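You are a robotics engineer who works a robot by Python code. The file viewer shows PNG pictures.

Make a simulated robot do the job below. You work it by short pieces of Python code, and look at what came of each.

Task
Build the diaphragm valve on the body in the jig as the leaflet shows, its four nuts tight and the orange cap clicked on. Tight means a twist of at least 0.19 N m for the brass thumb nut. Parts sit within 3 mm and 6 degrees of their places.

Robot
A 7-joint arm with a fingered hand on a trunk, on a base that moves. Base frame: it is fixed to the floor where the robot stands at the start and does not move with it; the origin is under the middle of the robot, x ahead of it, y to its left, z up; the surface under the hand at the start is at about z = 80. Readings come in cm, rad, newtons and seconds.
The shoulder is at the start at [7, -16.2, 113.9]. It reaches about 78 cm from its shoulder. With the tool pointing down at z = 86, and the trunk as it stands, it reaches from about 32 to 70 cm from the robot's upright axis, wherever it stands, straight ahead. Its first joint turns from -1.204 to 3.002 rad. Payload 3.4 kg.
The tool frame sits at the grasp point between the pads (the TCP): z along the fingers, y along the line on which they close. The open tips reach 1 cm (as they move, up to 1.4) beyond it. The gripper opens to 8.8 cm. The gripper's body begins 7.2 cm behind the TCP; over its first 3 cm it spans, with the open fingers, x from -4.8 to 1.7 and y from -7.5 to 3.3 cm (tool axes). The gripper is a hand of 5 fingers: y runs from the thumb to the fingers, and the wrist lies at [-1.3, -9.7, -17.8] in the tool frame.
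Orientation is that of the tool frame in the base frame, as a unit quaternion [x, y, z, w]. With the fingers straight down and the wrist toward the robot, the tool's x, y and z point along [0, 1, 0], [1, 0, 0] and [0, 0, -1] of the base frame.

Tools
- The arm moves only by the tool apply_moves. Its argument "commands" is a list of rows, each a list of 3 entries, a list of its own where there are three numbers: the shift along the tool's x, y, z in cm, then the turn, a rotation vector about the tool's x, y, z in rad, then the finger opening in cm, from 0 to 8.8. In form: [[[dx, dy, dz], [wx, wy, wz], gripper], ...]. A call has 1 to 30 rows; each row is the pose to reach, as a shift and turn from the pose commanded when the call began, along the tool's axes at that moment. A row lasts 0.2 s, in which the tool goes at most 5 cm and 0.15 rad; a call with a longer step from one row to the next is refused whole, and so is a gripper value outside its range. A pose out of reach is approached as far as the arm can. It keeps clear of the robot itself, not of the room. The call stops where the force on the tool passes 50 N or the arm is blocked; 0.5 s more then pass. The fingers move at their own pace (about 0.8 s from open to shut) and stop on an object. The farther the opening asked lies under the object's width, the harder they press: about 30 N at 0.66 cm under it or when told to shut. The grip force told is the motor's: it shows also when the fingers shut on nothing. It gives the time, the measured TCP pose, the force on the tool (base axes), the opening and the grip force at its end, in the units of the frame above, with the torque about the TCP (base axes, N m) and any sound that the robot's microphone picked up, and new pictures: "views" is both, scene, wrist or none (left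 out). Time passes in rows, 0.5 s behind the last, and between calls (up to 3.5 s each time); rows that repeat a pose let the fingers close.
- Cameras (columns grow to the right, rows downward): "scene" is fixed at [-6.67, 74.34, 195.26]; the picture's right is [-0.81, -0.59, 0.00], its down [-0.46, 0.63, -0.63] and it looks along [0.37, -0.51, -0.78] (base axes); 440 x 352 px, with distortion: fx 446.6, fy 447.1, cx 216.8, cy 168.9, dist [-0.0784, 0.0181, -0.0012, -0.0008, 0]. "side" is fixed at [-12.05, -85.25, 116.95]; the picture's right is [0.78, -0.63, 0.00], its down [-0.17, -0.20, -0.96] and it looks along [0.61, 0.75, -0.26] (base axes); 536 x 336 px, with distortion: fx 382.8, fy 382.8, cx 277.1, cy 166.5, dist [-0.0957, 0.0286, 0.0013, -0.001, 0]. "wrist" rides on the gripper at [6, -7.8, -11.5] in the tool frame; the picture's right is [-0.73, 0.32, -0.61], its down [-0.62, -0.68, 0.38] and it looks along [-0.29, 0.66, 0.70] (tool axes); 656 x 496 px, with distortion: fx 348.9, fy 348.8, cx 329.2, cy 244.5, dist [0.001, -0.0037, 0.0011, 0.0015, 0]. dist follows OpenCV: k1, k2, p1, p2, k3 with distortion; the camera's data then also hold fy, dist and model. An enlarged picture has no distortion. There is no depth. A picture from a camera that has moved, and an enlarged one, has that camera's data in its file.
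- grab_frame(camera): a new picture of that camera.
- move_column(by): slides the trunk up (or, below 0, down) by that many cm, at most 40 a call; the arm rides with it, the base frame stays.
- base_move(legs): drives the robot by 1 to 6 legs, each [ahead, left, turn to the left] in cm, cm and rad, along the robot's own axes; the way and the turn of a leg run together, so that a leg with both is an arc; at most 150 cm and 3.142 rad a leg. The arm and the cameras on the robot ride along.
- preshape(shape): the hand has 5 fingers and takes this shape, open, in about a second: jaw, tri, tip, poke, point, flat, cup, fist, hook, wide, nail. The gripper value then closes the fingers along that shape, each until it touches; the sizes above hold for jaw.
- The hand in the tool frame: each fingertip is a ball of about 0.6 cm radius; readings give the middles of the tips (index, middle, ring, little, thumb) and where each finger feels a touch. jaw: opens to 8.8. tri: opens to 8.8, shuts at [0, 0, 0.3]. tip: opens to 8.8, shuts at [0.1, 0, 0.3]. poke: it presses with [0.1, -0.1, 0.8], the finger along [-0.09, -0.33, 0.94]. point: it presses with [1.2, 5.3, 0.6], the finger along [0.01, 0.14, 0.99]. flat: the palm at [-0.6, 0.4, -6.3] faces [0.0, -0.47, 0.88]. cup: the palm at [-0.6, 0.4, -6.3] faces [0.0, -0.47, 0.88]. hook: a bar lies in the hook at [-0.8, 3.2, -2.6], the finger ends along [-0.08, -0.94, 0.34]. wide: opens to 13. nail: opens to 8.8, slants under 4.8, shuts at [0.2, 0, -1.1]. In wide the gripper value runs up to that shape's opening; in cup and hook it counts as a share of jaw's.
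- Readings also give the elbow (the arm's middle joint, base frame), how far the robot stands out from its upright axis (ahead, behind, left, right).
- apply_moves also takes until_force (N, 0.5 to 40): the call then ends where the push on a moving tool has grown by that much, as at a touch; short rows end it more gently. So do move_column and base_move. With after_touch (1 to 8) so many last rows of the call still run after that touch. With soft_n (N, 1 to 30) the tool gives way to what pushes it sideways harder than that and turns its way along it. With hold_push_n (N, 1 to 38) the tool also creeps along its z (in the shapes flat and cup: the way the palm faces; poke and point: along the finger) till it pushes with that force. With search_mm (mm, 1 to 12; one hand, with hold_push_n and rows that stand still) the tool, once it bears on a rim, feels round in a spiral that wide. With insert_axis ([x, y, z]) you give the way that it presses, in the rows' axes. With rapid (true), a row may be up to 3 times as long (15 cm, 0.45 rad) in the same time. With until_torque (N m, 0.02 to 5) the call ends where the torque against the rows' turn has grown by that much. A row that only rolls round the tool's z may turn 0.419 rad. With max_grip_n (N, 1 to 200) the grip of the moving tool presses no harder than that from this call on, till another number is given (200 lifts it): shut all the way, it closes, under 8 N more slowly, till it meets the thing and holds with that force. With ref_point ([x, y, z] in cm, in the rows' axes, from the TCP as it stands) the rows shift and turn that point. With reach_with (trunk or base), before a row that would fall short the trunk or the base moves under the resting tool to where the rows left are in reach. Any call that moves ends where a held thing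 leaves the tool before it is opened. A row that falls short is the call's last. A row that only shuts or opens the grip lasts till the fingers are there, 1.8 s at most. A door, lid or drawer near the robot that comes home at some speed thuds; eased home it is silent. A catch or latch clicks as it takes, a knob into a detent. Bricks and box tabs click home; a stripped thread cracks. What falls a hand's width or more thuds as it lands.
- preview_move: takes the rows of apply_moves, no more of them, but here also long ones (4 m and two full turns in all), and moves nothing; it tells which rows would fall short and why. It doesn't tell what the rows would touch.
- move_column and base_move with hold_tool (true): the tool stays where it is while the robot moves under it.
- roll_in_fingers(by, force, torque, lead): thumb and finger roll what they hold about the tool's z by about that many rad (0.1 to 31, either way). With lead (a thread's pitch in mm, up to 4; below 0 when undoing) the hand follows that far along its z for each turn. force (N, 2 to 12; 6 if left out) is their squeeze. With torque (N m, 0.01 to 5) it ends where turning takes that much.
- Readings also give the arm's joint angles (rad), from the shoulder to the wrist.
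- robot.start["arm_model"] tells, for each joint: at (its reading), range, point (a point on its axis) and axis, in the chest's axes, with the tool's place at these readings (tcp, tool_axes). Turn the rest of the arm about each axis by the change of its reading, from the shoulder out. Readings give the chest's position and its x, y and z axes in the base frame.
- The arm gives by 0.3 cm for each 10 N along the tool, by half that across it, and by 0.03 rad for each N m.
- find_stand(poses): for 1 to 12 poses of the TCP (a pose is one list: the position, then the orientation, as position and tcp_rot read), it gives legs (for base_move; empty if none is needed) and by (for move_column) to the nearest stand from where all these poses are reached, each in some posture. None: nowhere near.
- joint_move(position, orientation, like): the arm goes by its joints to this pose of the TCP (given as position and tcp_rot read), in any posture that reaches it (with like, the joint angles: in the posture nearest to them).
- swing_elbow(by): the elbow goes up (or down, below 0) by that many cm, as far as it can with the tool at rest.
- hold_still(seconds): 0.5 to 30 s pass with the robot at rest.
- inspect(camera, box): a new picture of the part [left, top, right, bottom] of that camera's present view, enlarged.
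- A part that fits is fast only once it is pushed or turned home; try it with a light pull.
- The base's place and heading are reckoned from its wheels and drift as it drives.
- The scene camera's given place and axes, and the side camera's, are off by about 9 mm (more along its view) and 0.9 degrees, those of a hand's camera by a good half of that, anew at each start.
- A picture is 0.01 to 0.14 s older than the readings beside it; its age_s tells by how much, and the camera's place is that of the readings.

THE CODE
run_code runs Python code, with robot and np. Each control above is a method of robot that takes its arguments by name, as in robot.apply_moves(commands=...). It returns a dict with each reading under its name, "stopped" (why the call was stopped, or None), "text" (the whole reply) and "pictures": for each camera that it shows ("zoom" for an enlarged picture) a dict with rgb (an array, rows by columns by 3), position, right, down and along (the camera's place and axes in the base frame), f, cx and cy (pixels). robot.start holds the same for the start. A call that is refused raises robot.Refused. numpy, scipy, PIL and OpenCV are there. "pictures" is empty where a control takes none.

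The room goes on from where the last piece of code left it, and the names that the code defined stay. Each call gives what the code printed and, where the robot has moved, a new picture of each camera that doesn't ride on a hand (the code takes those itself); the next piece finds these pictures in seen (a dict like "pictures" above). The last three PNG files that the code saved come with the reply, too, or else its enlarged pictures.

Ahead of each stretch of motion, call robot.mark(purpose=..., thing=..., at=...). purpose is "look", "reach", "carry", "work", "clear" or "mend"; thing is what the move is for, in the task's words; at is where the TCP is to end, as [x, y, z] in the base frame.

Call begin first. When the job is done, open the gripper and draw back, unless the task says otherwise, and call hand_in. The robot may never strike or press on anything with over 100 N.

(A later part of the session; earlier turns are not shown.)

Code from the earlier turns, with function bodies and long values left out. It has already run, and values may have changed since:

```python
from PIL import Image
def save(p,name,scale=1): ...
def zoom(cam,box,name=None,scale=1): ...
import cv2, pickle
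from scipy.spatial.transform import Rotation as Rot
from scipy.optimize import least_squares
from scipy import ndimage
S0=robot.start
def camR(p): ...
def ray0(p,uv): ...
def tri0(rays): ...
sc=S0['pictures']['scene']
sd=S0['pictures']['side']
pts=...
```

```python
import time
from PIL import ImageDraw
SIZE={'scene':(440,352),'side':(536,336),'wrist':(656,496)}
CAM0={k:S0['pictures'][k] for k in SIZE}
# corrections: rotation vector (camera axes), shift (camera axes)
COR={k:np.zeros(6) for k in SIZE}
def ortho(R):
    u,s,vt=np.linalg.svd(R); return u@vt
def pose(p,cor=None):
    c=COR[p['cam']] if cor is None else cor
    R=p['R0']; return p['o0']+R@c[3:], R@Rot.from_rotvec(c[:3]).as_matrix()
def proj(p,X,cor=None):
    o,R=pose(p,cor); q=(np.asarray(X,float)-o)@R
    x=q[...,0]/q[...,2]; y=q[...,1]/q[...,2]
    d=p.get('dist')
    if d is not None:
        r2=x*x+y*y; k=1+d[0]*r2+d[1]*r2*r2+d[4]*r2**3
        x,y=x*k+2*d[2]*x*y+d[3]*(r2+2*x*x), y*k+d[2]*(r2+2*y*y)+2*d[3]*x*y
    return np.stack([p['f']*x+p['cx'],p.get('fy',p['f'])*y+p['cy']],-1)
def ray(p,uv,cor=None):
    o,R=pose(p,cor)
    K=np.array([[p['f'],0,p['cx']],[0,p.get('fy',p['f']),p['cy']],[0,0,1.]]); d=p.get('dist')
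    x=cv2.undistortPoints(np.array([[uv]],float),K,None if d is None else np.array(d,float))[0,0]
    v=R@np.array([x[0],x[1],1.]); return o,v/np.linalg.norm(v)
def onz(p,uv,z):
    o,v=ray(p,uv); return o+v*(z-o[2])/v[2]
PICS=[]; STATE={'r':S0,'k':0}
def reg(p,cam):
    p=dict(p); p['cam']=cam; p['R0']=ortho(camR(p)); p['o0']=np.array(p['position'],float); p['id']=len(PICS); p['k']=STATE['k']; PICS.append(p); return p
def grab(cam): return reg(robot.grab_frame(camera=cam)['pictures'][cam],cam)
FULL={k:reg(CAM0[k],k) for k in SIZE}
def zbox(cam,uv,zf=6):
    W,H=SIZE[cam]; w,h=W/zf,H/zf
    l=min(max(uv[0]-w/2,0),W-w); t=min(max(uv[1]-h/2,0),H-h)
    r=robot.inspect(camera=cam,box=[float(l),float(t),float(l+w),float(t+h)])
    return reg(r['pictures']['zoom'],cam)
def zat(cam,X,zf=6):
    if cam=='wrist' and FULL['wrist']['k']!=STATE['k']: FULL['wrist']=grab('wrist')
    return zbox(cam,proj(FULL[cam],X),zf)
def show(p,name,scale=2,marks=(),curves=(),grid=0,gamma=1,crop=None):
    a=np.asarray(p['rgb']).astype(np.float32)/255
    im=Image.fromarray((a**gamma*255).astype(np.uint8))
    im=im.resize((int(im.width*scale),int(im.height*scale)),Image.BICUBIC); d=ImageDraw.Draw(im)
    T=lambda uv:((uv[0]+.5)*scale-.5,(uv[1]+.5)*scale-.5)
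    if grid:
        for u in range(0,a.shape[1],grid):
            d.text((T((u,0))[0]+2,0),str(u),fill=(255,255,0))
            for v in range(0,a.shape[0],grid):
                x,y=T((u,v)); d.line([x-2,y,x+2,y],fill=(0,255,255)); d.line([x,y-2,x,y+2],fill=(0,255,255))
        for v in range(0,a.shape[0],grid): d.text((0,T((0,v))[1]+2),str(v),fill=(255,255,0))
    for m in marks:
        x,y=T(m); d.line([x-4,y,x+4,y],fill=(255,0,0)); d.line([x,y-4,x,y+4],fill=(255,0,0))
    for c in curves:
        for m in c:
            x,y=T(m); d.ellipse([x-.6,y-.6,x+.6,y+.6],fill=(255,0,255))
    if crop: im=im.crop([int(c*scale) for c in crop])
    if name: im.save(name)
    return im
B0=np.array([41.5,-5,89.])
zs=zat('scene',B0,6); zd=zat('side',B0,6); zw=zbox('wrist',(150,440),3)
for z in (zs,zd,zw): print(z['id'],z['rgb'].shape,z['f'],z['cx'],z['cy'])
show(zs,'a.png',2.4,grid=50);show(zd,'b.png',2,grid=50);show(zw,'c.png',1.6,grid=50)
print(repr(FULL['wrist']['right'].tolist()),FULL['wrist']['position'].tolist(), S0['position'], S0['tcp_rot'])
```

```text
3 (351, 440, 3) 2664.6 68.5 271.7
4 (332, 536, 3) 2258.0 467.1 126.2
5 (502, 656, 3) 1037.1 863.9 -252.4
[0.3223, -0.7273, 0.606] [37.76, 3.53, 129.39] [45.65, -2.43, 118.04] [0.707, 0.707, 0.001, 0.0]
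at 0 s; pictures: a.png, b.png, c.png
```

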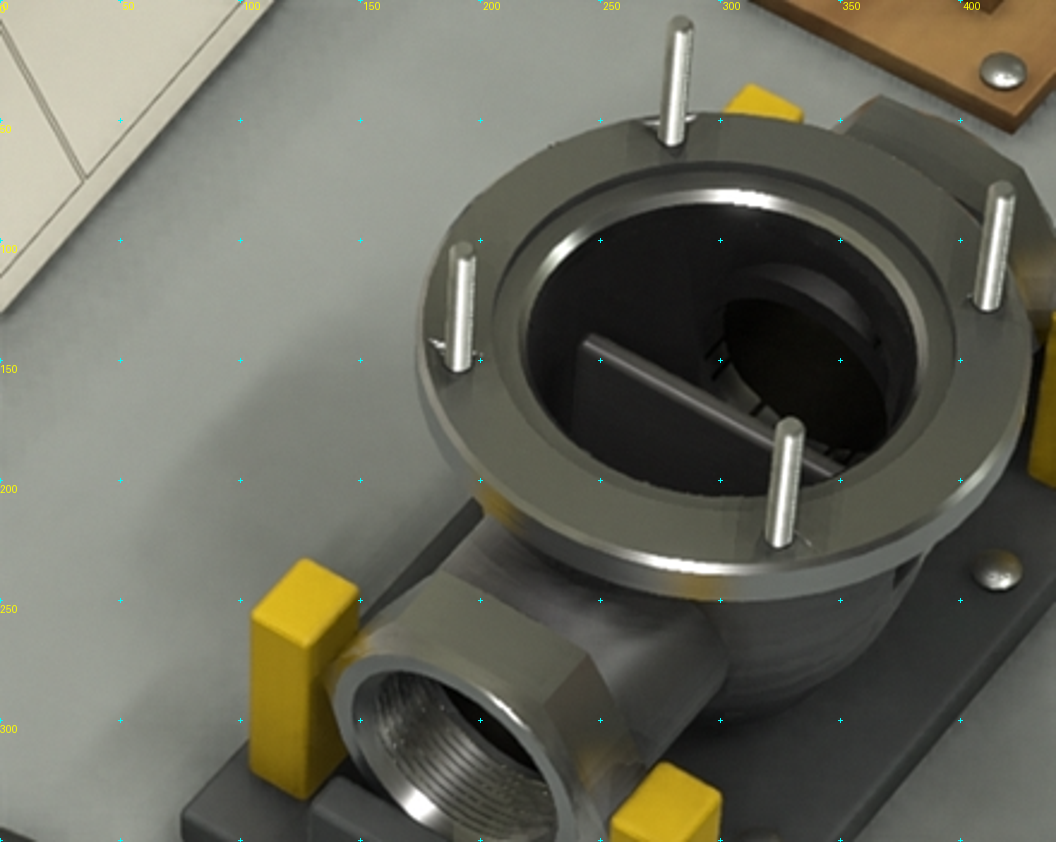

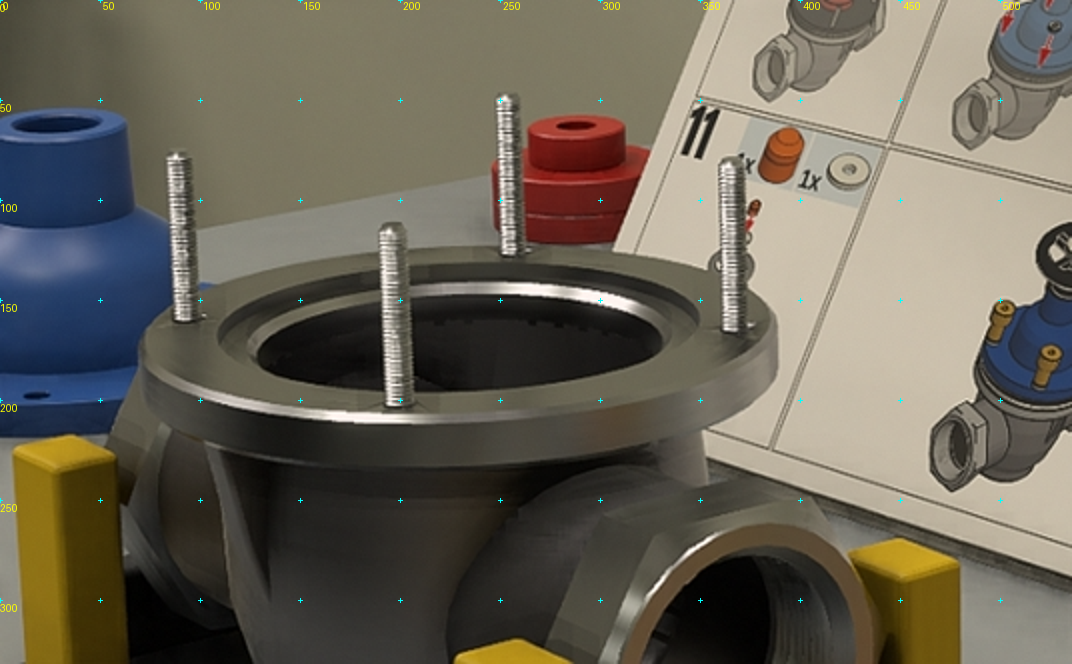

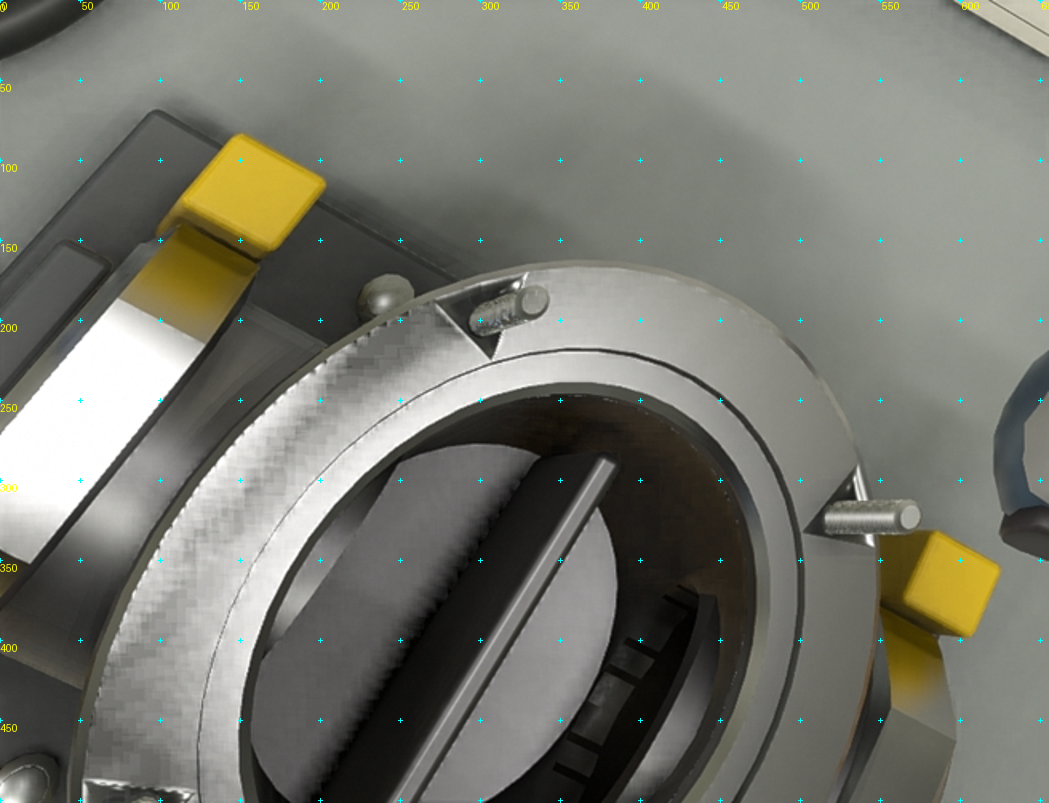

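```python
def basis(n):
    n=np.asarray(n,float);n=n/np.linalg.norm(n); a=np.array([1.,0,0]); a=a-n*(a@n); a/=np.linalg.norm(a); return a,np.cross(n,a)
def circ(X,r,th=None,n=(0,0,1)):
    if th is None: th=np.linspace(0,2*np.pi,90,endpoint=False)
    a,b=basis(n); return np.asarray(X,float)+r*(np.cos(th)[:,None]*a+np.sin(th)[:,None]*b)
def smooth(p,s=0.8):
    key='_s%.1f'%s
    if key not in p: p[key]=ndimage.gaussian_filter(np.asarray(p['rgb']).astype(np.float32),(s,s,0))
    return p[key]
def edges(p,uv,nr,win,pol=None,thr=2.0,s=0.8):
    im=smooth(p,s); t=np.arange(-win-1,win+1.01,0.25)
    P=uv[:,None,:]+t[None,:,None]*nr[:,None,:]
    H,W=im.shape[:2]; ok=(P[...,0].min(1)>1)&(P[...,0].max(1)<W-2)&(P[...,1].min(1)>1)&(P[...,1].max(1)<H-2)
    v=np.stack([ndimage.map_coordinates(im[...,c],[P[...,1],P[...,0]],order=1,mode='nearest') for c in range(3)],-1)
    g=(v[:,4:]-v[:,:-4]); tt=t[2:-2]
    if pol is None: m=np.linalg.norm(g,axis=-1)/1.732
    else:
        w=np.array([1,1,1.])*pol if np.isscalar(pol) else np.array(pol,float); m=g@(w/np.linalg.norm(w))/1.732
    m=ndimage.gaussian_filter1d(m,1.5,axis=1)
    i=m.argmax(1); ok&=(i>0)&(i<len(tt)-1); i=np.clip(i,1,len(tt)-2); k=np.arange(len(i))
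    a,b,c=m[k,i-1],m[k,i],m[k,i+1]; off=tt[i]+0.25*0.5*(a-c)/np.minimum(a-2*b+c,-1e-9)
    ok&=b>thr
    return uv+off[:,None]*nr,ok,b
def cnorm(p,X,r,th,n=(0,0,1)):
    uv=proj(p,circ(X,r,th,n)); t=proj(p,circ(X,r,th+1e-3,n))-uv; t/=np.linalg.norm(t,axis=1)[:,None]
    nr=np.stack([t[:,1],-t[:,0]],1); c=proj(p,X); sg=np.sign(((uv-c)*nr).sum(1).mean()); return uv,nr*sg
def arcth(p,X,arc,N):
    # arc: degrees about the direction from the part towards the camera
    o,_=pose(p); a0=np.arctan2(o[1]-X[1],o[0]-X[0])
    if arc is None: return np.linspace(0,2*np.pi,N,endpoint=False)
    if arc=='near': arc=[(-85,85)]
    if arc=='far': arc=[(95,265)]
    tot=sum(b-a for a,b in arc)
    return np.concatenate([a0+np.radians(np.linspace(a,b,max(3,int(N*(b-a)/tot)))) for a,b in arc])
def fitc(p,X,r,arc=None,wins=(6,3,2),pol=None,fixr=False,N=80,n=(0,0,1),thr=2.0):
    X=np.array(X,float); th=arcth(p,X,arc,N)
    for win in wins:
        uv,nr=cnorm(p,X,r,th,n); e,ok,b=edges(p,uv,nr,win,pol,thr)
        if ok.sum()<6: return dict(X=X,r=r,rms=99,n=0,uv=proj(p,X),pts=e[ok],p=p,th=th[ok])
        def f(q):
            u=proj(p,circ([q[0],q[1],X[2]],r if fixr else q[2],th[ok],n)); return ((u-e[ok])*nr[ok]).sum(1)
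        s=least_squares(f,[X[0],X[1],r],loss='cauchy',f_scale=max(0.35,win/8),x_scale=0.05)
        X[:2]=s.x[:2]; r=r if fixr else s.x[2]
    res=f(s.x); inl=np.abs(res)<1.0
    return dict(X=X,r=r,rms=float(np.sqrt(np.mean(res[inl]**2))) if inl.any() else 99,n=int(inl.sum()),uv=proj(p,X),pts=e[ok][inl],p=p,th=th[ok][inl])
def fs(f): return 'X=%s r=%.3f rms=%.2f n=%d'%(f['X'],f['r'],f['rms'],f['n'])
def tile(ims,name,cols=2):
    w=max(i.width for i in ims);h=max(i.height for i in ims);rows=(len(ims)+cols-1)//cols
    o=Image.new('RGB',(w*cols,h*rows))
    for k,i in enumerate(ims): o.paste(i,((k%cols)*w,(k//cols)*h))
    o.save(name)
Z={}
for nm,X in dict(white=[31,15.4,80.5],black=[32.3,30.7,80.5],blue=[47.5,27.5,83],red=[68.5,32,82],wheel=[46.5,11,81],nutsA=[27,-28,82],nutsB=[28,-44,82],boardA=[48,-33,82],boardB=[48,-45,84]).items():
    for cam in ('scene','side'): Z[nm,cam]=zat(cam,X,6)
Z['body','scene']=zs;Z['body','side']=zd;Z['body','wrist']=zw
for nm,f in (('white','a.png'),('black','b.png'),('blue','c.png')):
    tile([show(Z[nm,c],None,2,grid=50,gamma=0.7 if nm=='black' else 1) for c in ('scene','side')],f)
```

```text
at 0 s; pictures: none, as the robot has not moved
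```

View /workdir/runs/start0/a.png

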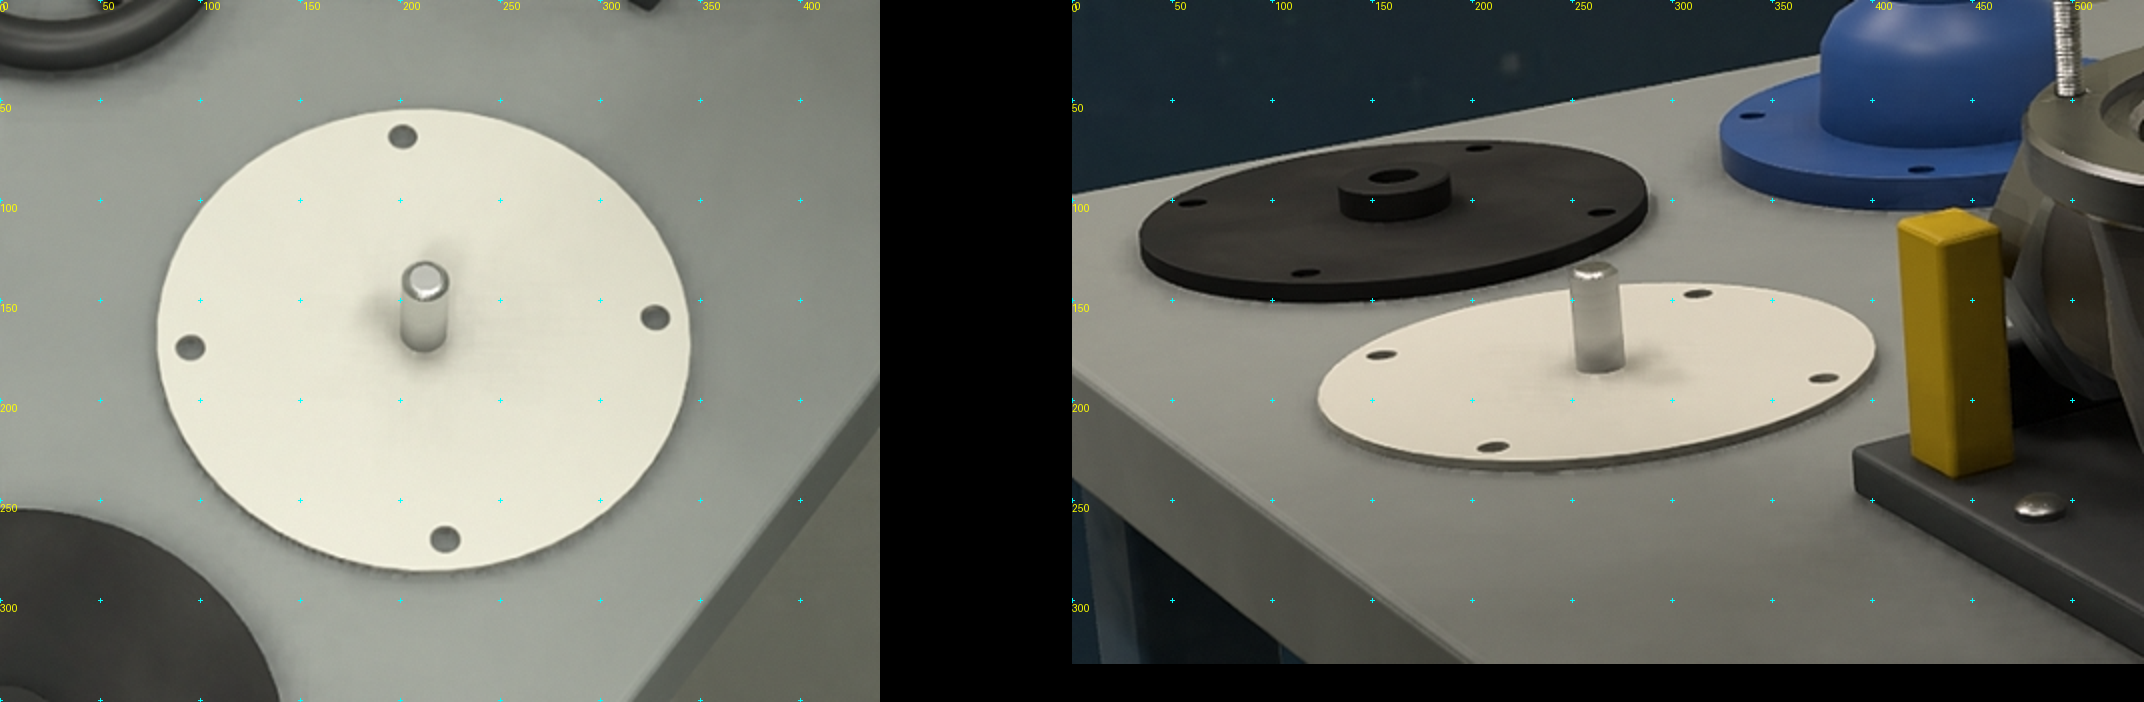

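View /workdir/runs/start0/b.png

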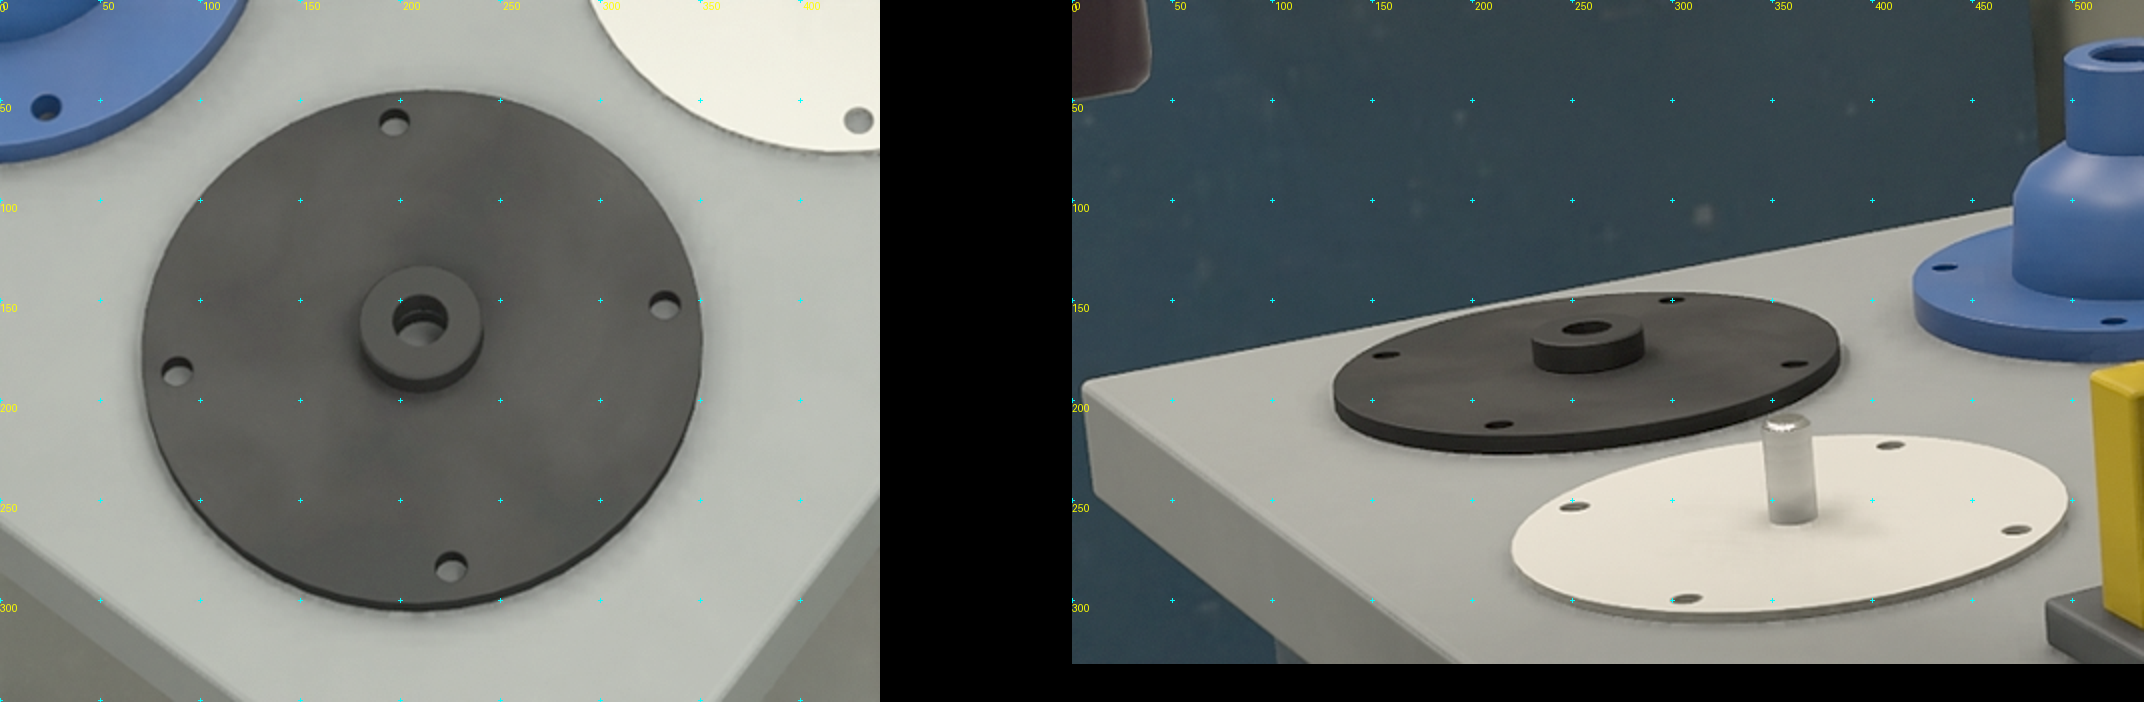

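View /workdir/runs/start0/c.png

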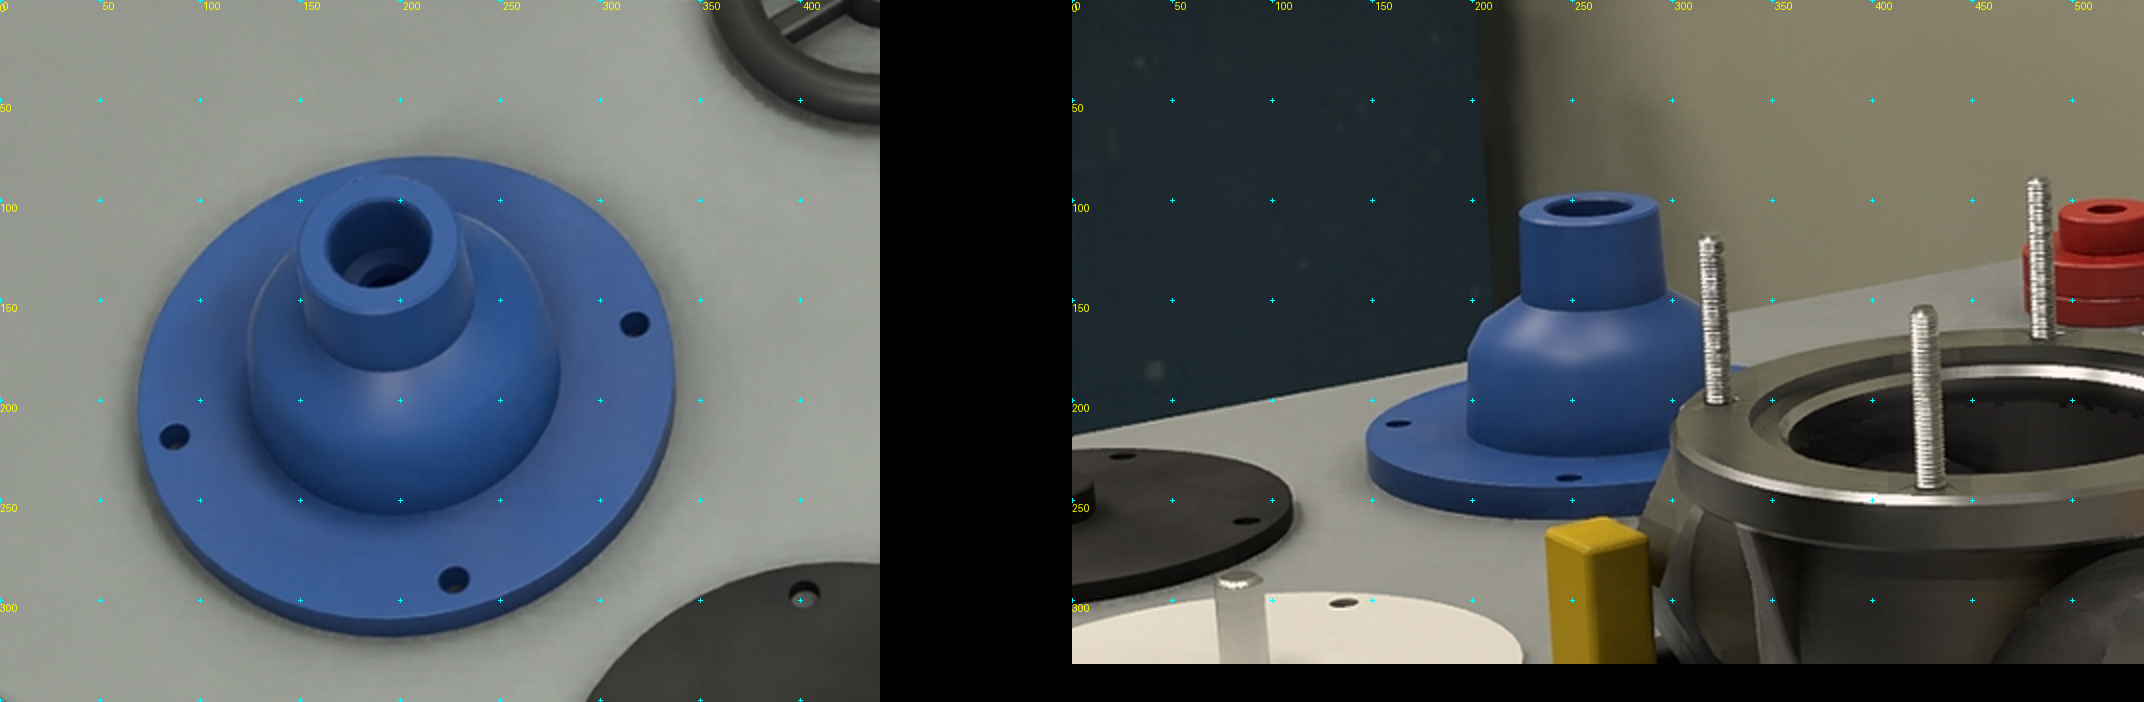

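```python
for nm,f in (('nutsB','a.png'),('boardA','b.png'),('boardB','c.png')):
    tile([show(Z[nm,c],None,1.5,grid=50) for c in ('scene','side')],f,cols=1)
```

```text
at 0 s; pictures: a.png, b.png, c.png
```

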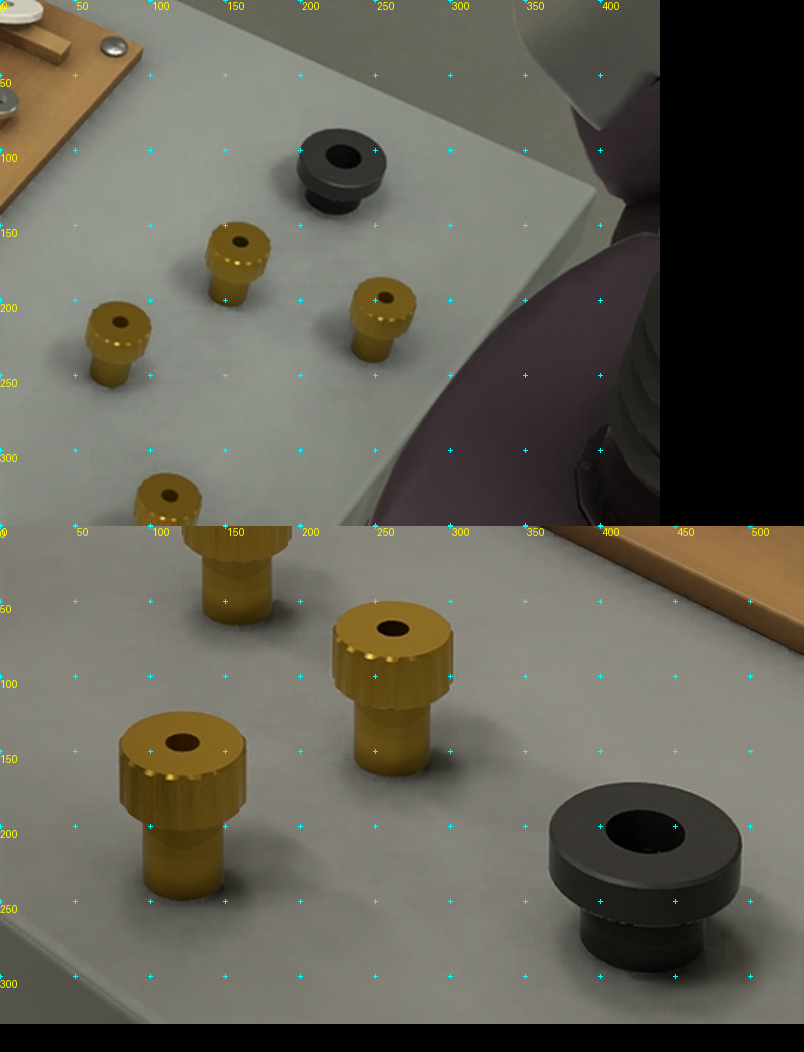

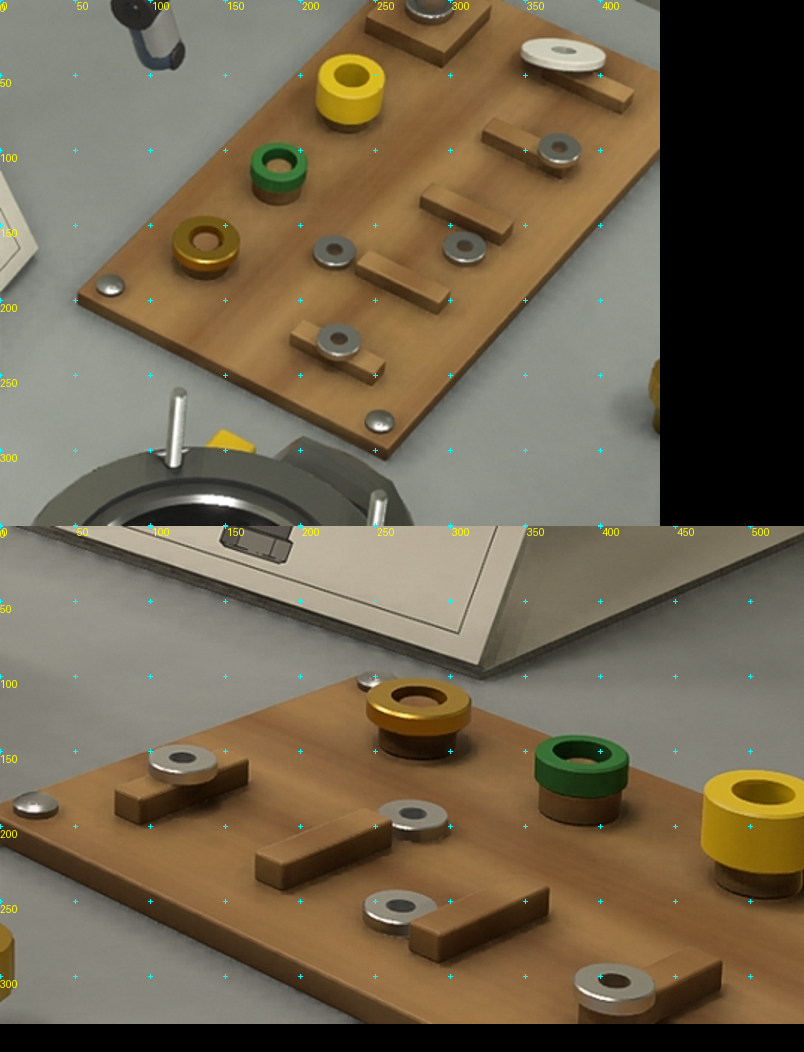

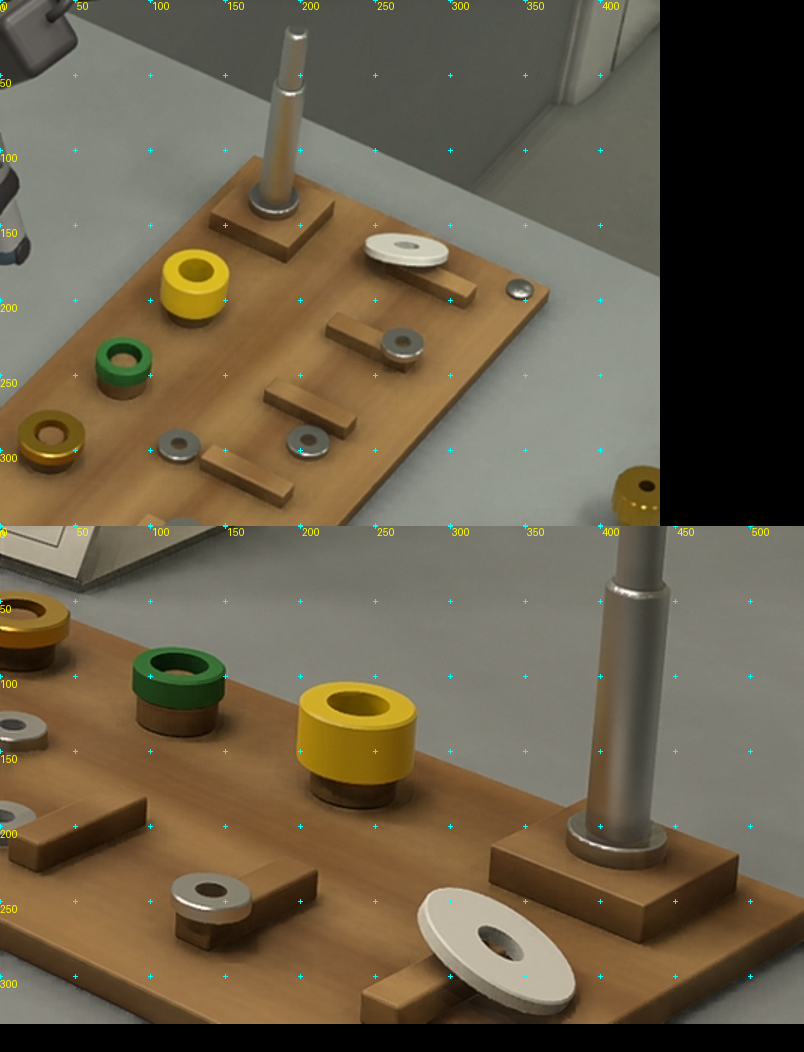

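```python
Z['red','wrist']=zbox('wrist',(20,70),6)
Z['wheel','wrist']=zbox('wrist',(30,303),5)
Z['board','wrist']=zbox('wrist',(370,455),3.5)
tile([show(Z['nutsA',c],None,1.5,grid=50) for c in ('scene','side')],'a.png',cols=1)
tile([show(Z['red',c],None,1.2,grid=50) for c in ('scene','wrist')]+[show(Z['wheel',c],None,1.2,grid=50,gamma=.7) for c in ('scene','wrist')],'b.png',cols=2)
show(Z['board','wrist'],'c.png',1.5,grid=50)
```

```text
at 0 s; pictures: a.png, b.png, c.png
```

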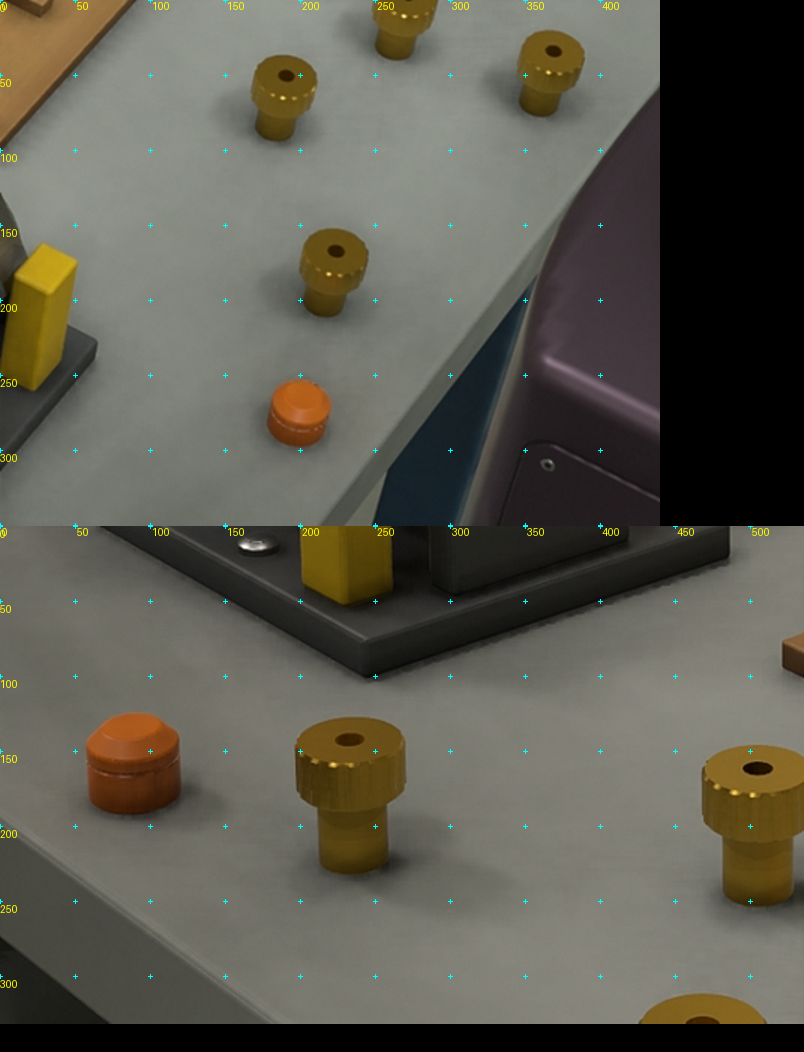

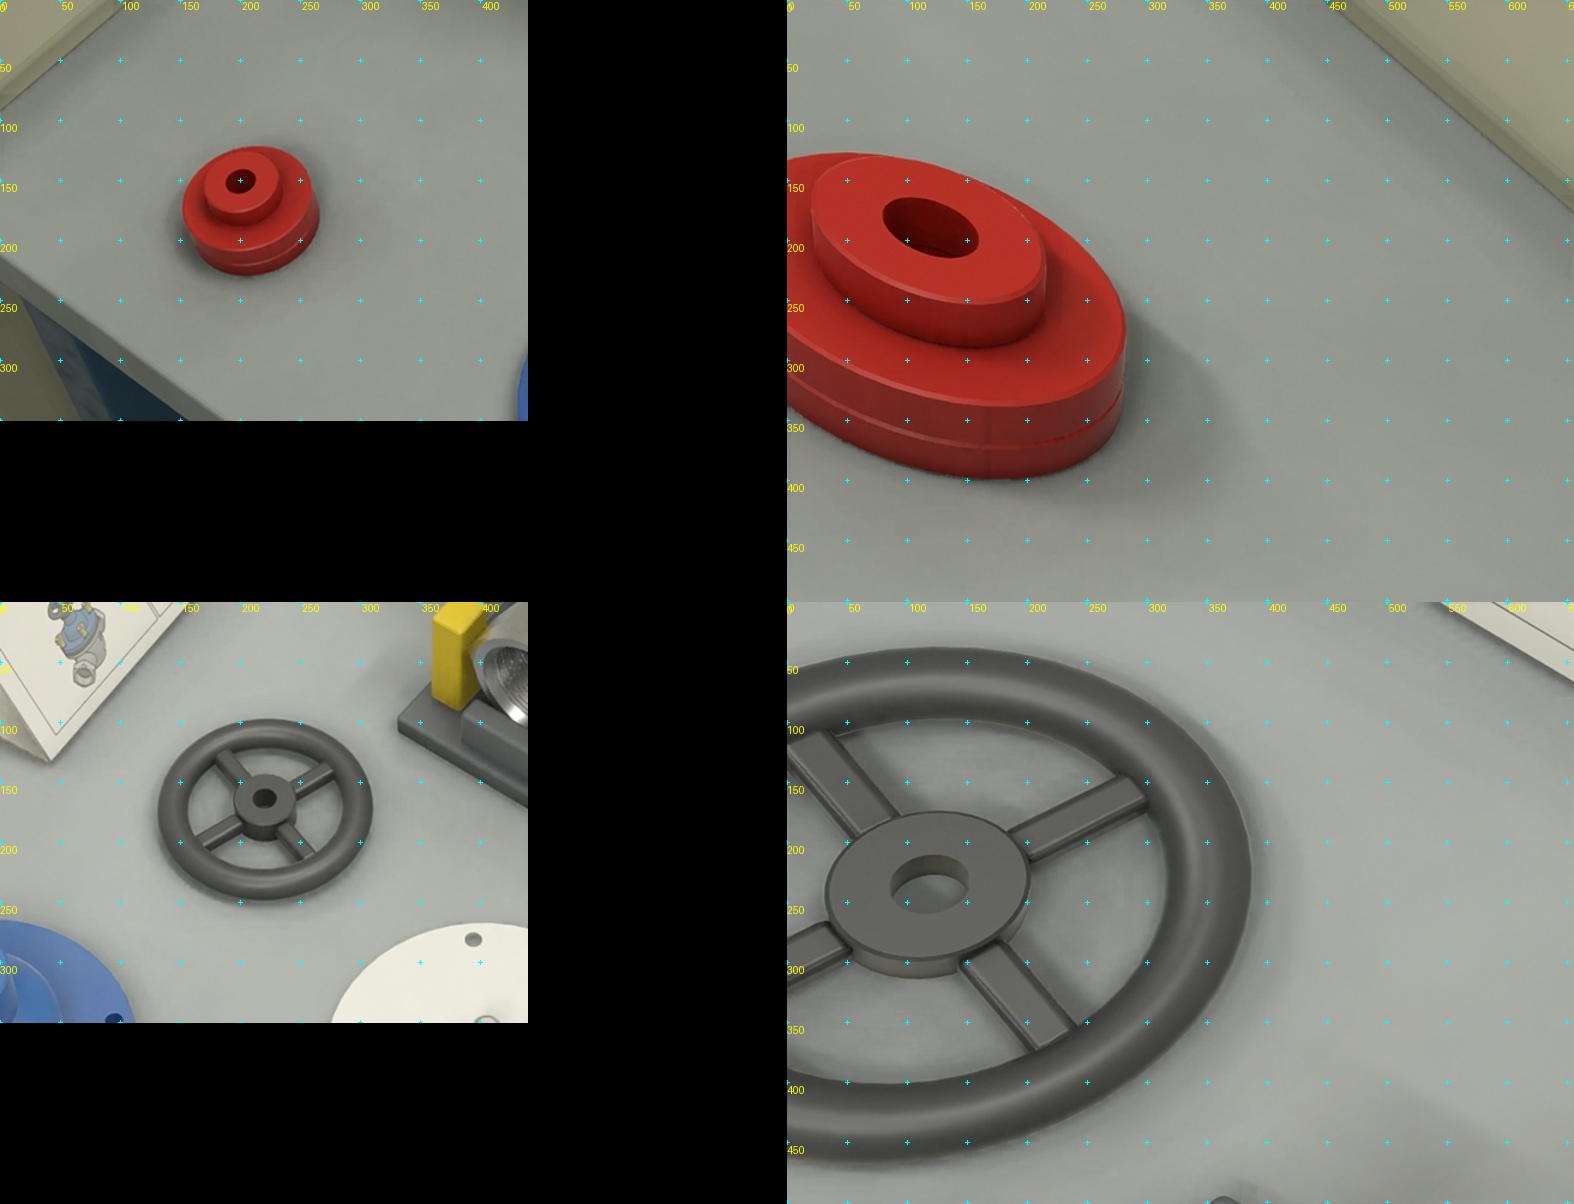

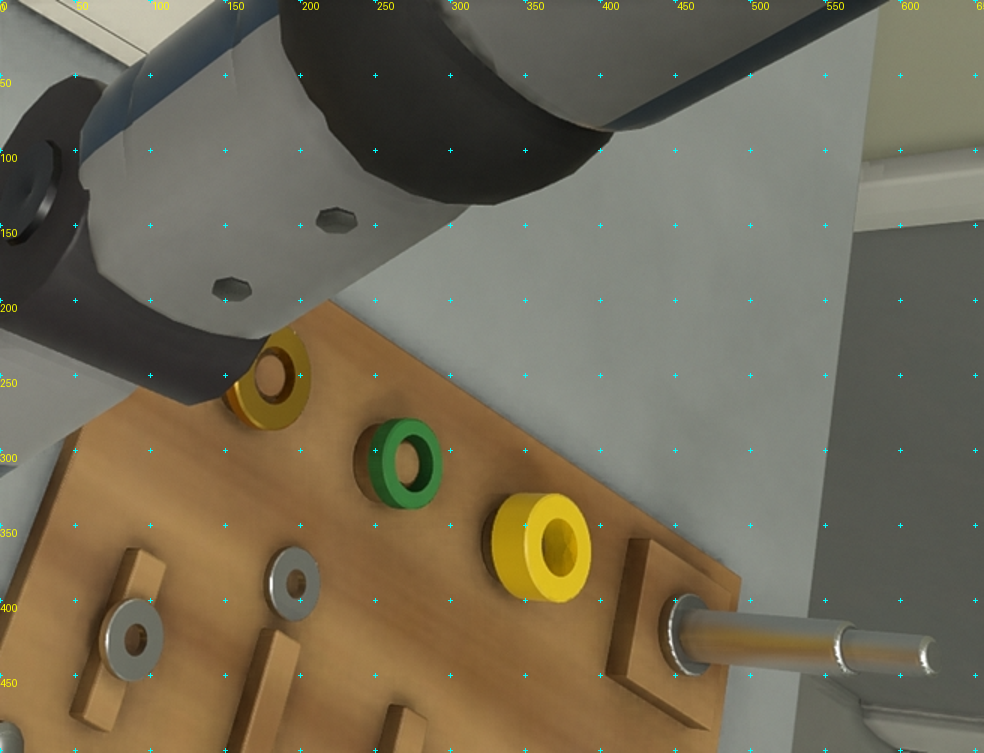

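```python
OBS=[]  # (name,p,uv,sigma)
PT={}
def D(x,y,s,ox=0,oy=0): return np.array([(x-ox+.5)/s-.5,(y-oy+.5)/s-.5])
def addobs(name,p,uv,sig=0.4):
    global OBS
    OBS=[o for o in OBS if not(o[0]==name and o[1]['id']==p['id'])]
    OBS.append((name,p,np.array(uv,float),sig))
def hole(name,p,uv,z,r,sig=0.4,wins=(3,2,1.5),pr=True,**k):
    f=fitc(p,onz(p,uv,z),r,wins=wins,**k)
    if pr: print(name,p['cam'],fs(f),'moved',np.round(f['uv']-uv,1))
    if f['n']>20: addobs(name,p,f['uv'],sig)
    return f
F=[]
for nm,cam,s,ox,oy,z,lst in [
 ('white','scene',2,0,0,80.2,dict(Wpm=(402,136),Wmm=(655,317),Wmp=(445,539),Wpp=(190,347))),
 ('white','side',2,1072,0,80.2,dict(Wmp=(1381,355),Wpp=(1697,294),Wpm=(1823,378),Wmm=(1493,447))),
 ('black','scene',2,0,0,80.4,dict(Kpm=(394,122),Kmm=(665,304),Kmp=(451,566),Kpp=(177,371))),
 ('black','side',2,1072,0,80.4,dict(Kmp=(1386,355),Kpp=(1671,300),Kpm=(1794,364),Kmm=(1499,425))),
 ('blue','scene',2,0,0,80.8,dict(Bmm=(634,324),Bmp=(454,580),Bpp=(174,437))),
 ('blue','side',2,1072,0,80.8,dict(Bmp=(1398,424),Bmm=(1568,478)))]:
    for k,v in lst.items(): F.append(hole(k,Z[nm,cam],D(*v,s,ox,oy),z,0.35,wins=(2,1.5) if cam=='side' else (3,2,1.5),pol=1 if nm!='black' or cam=='side' else None))
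L=[('Kc',Z['black','scene'],D(420,320,2),81.2,.6),('Kc',Z['black','side'],D(1586,327,2,1072),81.2,.6),
('Bc',Z['blue','scene'],D(380,244,2),87,1.15),('Bc',Z['blue','side'],D(1588,207,2,1072),87,1.15),
('red',Z['red','scene'],D(240,181,1.2),83,.6),('red',zd,D(576,125,2),83,.6),('red',Z['red','wrist'],D(930,227,1.2,787),83,.6),
('wheel',Z['wheel','scene'],D(264,798,1.2,0,602),81.2,.5),('wheel',Z['wheel','wrist'],D(929,884,1.2,787,602),81.2,.5)]
for k,v in dict(nutB=(120,322),nutC=(240,241),nutD=(386,297),nutA=(169,495)).items(): L.append((k,Z['nutsB','scene'],D(*v,1.5),83.2,.33))
L+=[('gland',Z['nutsB','scene'],D(343,156,1.5),82.5,.68),('gland',Z['nutsB','side'],D(645,831,1.5,0,526),82.5,.68),('nutC',Z['nutsB','side'],D(393,628,1.5,0,526),83.2,.33),('nutD',Z['nutsB','side'],D(182,742,1.5,0,526),83.2,.33),('nutA',Z['nutsA','side'],D(349,739,1.5,0,526),83.2,.33),('nutB',Z['nutsA','side'],D(758,768,1.5,0,526),83.2,.33)]
zr=dict(yellow=(83.3,.7),green=(82.3,.7),brass=(82.1,.7),w1=(81.6,.32),w2=(81,.32),w3=(81,.32),w4=(81.6,.32))
for k,v in dict(yellow=(351,75),green=(279,162),brass=(206,238),w1=(338,339),w2=(334,249),w3=(464,246),w4=(559,147)).items(): L.append((k,Z['boardA','scene'],D(*v,1.5),*zr[k]))
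for k,v in dict(brass=(419,696),green=(582,751),yellow=(763,791),w1=(182,758),w2=(413,813),w3=(401,906),w4=(614,981)).items(): L.append((k,Z['boardA','side'],D(*v,1.5,0,526),*zr[k]))
for k,v in dict(brass=(274,376),green=(412,463),yellow=(559,547),w1=(135,639),w2=(295,584)).items(): L.append((k,Z['board','wrist'],D(*v,1.5),*zr[k]))
for k,p,uv,z,r in L: F.append(hole(k,p,uv,z,r,pol=1,wins=(5,3,2) if p['cam']=='wrist' else (2.5,2,1.5)))
def crops(F,name,half=24,s=3,cols=10,gamma=.7):
    ims=[]
    for f in F:
        u,v=f['uv']; h=max(half,np.abs(f['pts']-f['uv']).max()*1.3 if len(f['pts']) else half); k=s*half/h
        ims.append(show(f['p'],None,k,marks=[f['uv']],curves=[f['pts'][::2]],gamma=gamma,crop=(u-h,v-h,u+h,v+h)).resize((int(2*half*s),int(2*half*s))))
    tile(ims,name,cols)
crops(F,'a.png')
```

```text
Wpm scene X=[35.539 10.565 80.2  ] r=0.370 rms=0.07 n=80 moved [0.2 0.2]
Wmm scene X=[27.235 11.256 80.2  ] r=0.368 rms=0.05 n=80 moved [-0.   0.1]
Wmp scene X=[27.888 19.589 80.2  ] r=0.370 rms=0.05 n=80 moved [-0.1  0.1]
Wpp scene X=[36.187 18.904 80.2  ] r=0.369 rms=0.06 n=80 moved [0.  0.2]
Wmp side X=[26.11  18.127 80.2  ] r=0.343 rms=0.12 n=80 moved [ 0.1 -0.2]
Wpp side X=[34.28  17.611 80.2  ] r=0.347 rms=0.09 n=80 moved [ 0.3 -0.3]
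Wpm side X=[33.823  9.707 80.2  ] r=0.342 rms=0.11 n=80 moved [ 0.3 -0. ]
Wmm side X=[25.63 10.23 80.2 ] r=0.350 rms=0.08 n=80 moved [-0.1 -0.2]
Kpm scene X=[37.055 26.474 80.4  ] r=0.371 rms=0.25 n=70 moved [-0.  -0.4]
Kmm scene X=[28.733 26.545 80.4  ] r=0.370 rms=0.27 n=70 moved [-0.3  0. ]
Kmp scene X=[28.721 35.01  80.4  ] r=0.257 rms=0.31 n=65 moved [-0.9  2.4]
Kpp scene X=[37.084 34.813 80.4  ] r=0.371 rms=0.29 n=70 moved [-0.  -0.4]
Kmp side X=[26.714 32.829 80.4  ] r=0.351 rms=0.17 n=80 moved [-0.  -0.1]
Kpp side X=[34.877 32.931 80.4  ] r=0.356 rms=0.16 n=54 moved [ 0.1 -0.2]
Kpm side X=[35.029 25.052 80.4  ] r=0.351 rms=0.18 n=80 moved [ 0.1 -0.1]
Kmm side X=[26.839 24.97  80.4  ] r=0.353 rms=0.14 n=80 moved [-0.2 -0.3]
Bmm scene X=[45.125 23.119 80.8  ] r=0.370 rms=0.07 n=80 moved [ 0.2 -0. ]
Bmp scene X=[44.039 31.417 80.8  ] r=0.374 rms=0.08 n=80 moved [-0.2 -0.2]
Bpp scene X=[52.299 32.449 80.8  ] r=0.370 rms=0.08 n=80 moved [ 0.1 -0.3]
Bmp side X=[41.818 29.833 80.8  ] r=0.351 rms=0.14 n=80 moved [-0.  -0.3]
Bmm side X=[43.069 22.016 80.8  ] r=0.347 rms=0.18 n=80 moved [ 0.2 -0.2]
Kc scene X=[32.948 30.649 81.2  ] r=0.670 rms=0.09 n=65 moved [-0.1 -0.2]
Kc side X=[30.99  29.268 81.2  ] r=0.639 rms=0.11 n=80 moved [0.2 0.3]
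Bc scene X=[48.765 27.798 87.   ] r=1.249 rms=0.30 n=66 moved [-0.8  0. ]
Bc side X=[46.562 26.822 87.   ] r=1.182 rms=0.38 n=63 moved [-0.7 -0. ]
red scene X=[69.793 31.973 83.   ] r=0.647 rms=0.07 n=80 moved [ 0.2 -0. ]
red side X=[67.203 31.066 83.   ] r=0.617 rms=0.15 n=80 moved [-0.1  0.1]
red wrist X=[70.667 34.761 83.   ] r=0.658 rms=0.08 n=80 moved [0.6 0.3]
wheel scene X=[46.856 10.498 81.2  ] r=0.534 rms=0.09 n=80 moved [0.2 0.1]
wheel wrist X=[47.674 12.978 81.2  ] r=0.548 rms=0.18 n=76 moved [ 0.6 -0.1]
nutB scene X=[ 32.84  -34.879  83.2  ] r=0.322 rms=0.07 n=80 moved [-0.  0.]
nutC scene X=[ 31.126 -41.821  83.2  ] r=0.318 rms=0.06 n=80 moved [-0.   0.4]
nutD scene X=[ 24.903 -42.401  83.2  ] r=0.319 rms=0.08 n=80 moved [-0.4  0.3]
nutA scene X=[ 26.751 -27.712  83.2  ] r=0.321 rms=0.07 n=80 moved [0.3 0.5]
gland scene X=[ 30.278 -49.654  82.5  ] r=0.735 rms=0.06 n=80 moved [0.1 0.2]
gland side X=[ 29.59  -48.946  82.5  ] r=0.734 rms=0.15 n=80 moved [-0.1  0.1]
nutC side X=[ 30.264 -41.361  83.2  ] r=0.325 rms=0.07 n=80 moved [-0.2  0. ]
nutD side X=[ 24.111 -42.015  83.2  ] r=0.327 rms=0.07 n=80 moved [0.1 0.1]
nutA side X=[ 25.646 -27.86   83.2  ] r=0.323 rms=0.08 n=80 moved [0.2 0.2]
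nutB side X=[ 31.821 -34.648  83.2  ] r=0.323 rms=0.09 n=80 moved [-0.4  0. ]
yellow scene X=[ 52.708 -42.129  83.3  ] r=0.749 rms=0.08 n=80 moved [0.2 0. ]
green scene X=[ 52.852 -36.828  82.3  ] r=0.739 rms=0.13 n=59 moved [ 0.1 -1.2]
brass scene X=[ 52.858 -31.25   82.1  ] r=0.735 rms=0.31 n=63 moved [-0.1  0. ]
w1 scene X=[ 45.589 -29.957  81.6  ] r=0.344 rms=0.07 n=80 moved [ 0.4 -0.3]
w2 scene X=[ 48.781 -34.858  81.   ] r=0.336 rms=0.08 n=80 moved [0.1 0.1]
w3 scene X=[ 44.531 -38.221  81.   ] r=0.339 rms=0.11 n=80 moved [ 0.3 -0.2]
w4 scene X=[ 44.131 -45.197  81.6  ] r=0.331 rms=0.11 n=80 moved [ 0.1 -0.2]
brass side X=[ 51.952 -30.122  82.1  ] r=0.731 rms=0.13 n=79 moved [-0.2  0. ]
green side X=[ 52.084 -35.506  82.3  ] r=0.736 rms=0.18 n=67 moved [-0.1  0.3]
yellow side X=[ 51.74  -41.228  83.3  ] r=0.741 rms=0.12 n=80 moved [-0.   0.4]
w1 side X=[ 45.018 -28.219  81.6  ] r=0.344 rms=0.07 n=80 moved [ 0.1 -0.5]
w2 side X=[ 48.099 -33.423  81.   ] r=0.342 rms=0.13 n=80 moved [-0.3  0. ]
w3 side X=[ 43.945 -36.763  81.   ] r=0.346 rms=0.07 n=80 moved [-0.4 -0.4]
w4 side X=[ 43.928 -43.111  81.6  ] r=0.351 rms=0.08 n=80 moved [-0.  -0.4]
brass wrist X=[ 53.819 -28.548  82.1  ] r=0.741 rms=0.20 n=74 moved [ 0.1 -0.7]
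green wrist X=[ 53.818 -34.049  82.3  ] r=0.742 rms=0.12 n=61 moved [ 1.2 -0.1]
yellow wrist X=[ 53.733 -39.323  83.3  ] r=0.747 rms=0.07 n=80 moved [ 0.1 -0. ]
w1 wrist X=[ 46.467 -27.258  81.6  ] r=0.354 rms=0.06 n=80 moved [0.3 0.2]
w2 wrist X=[ 49.726 -32.122  81.   ] r=0.350 rms=0.09 n=80 moved [ 0.5 -0.4]
at 0 s; pictures: a.png
```

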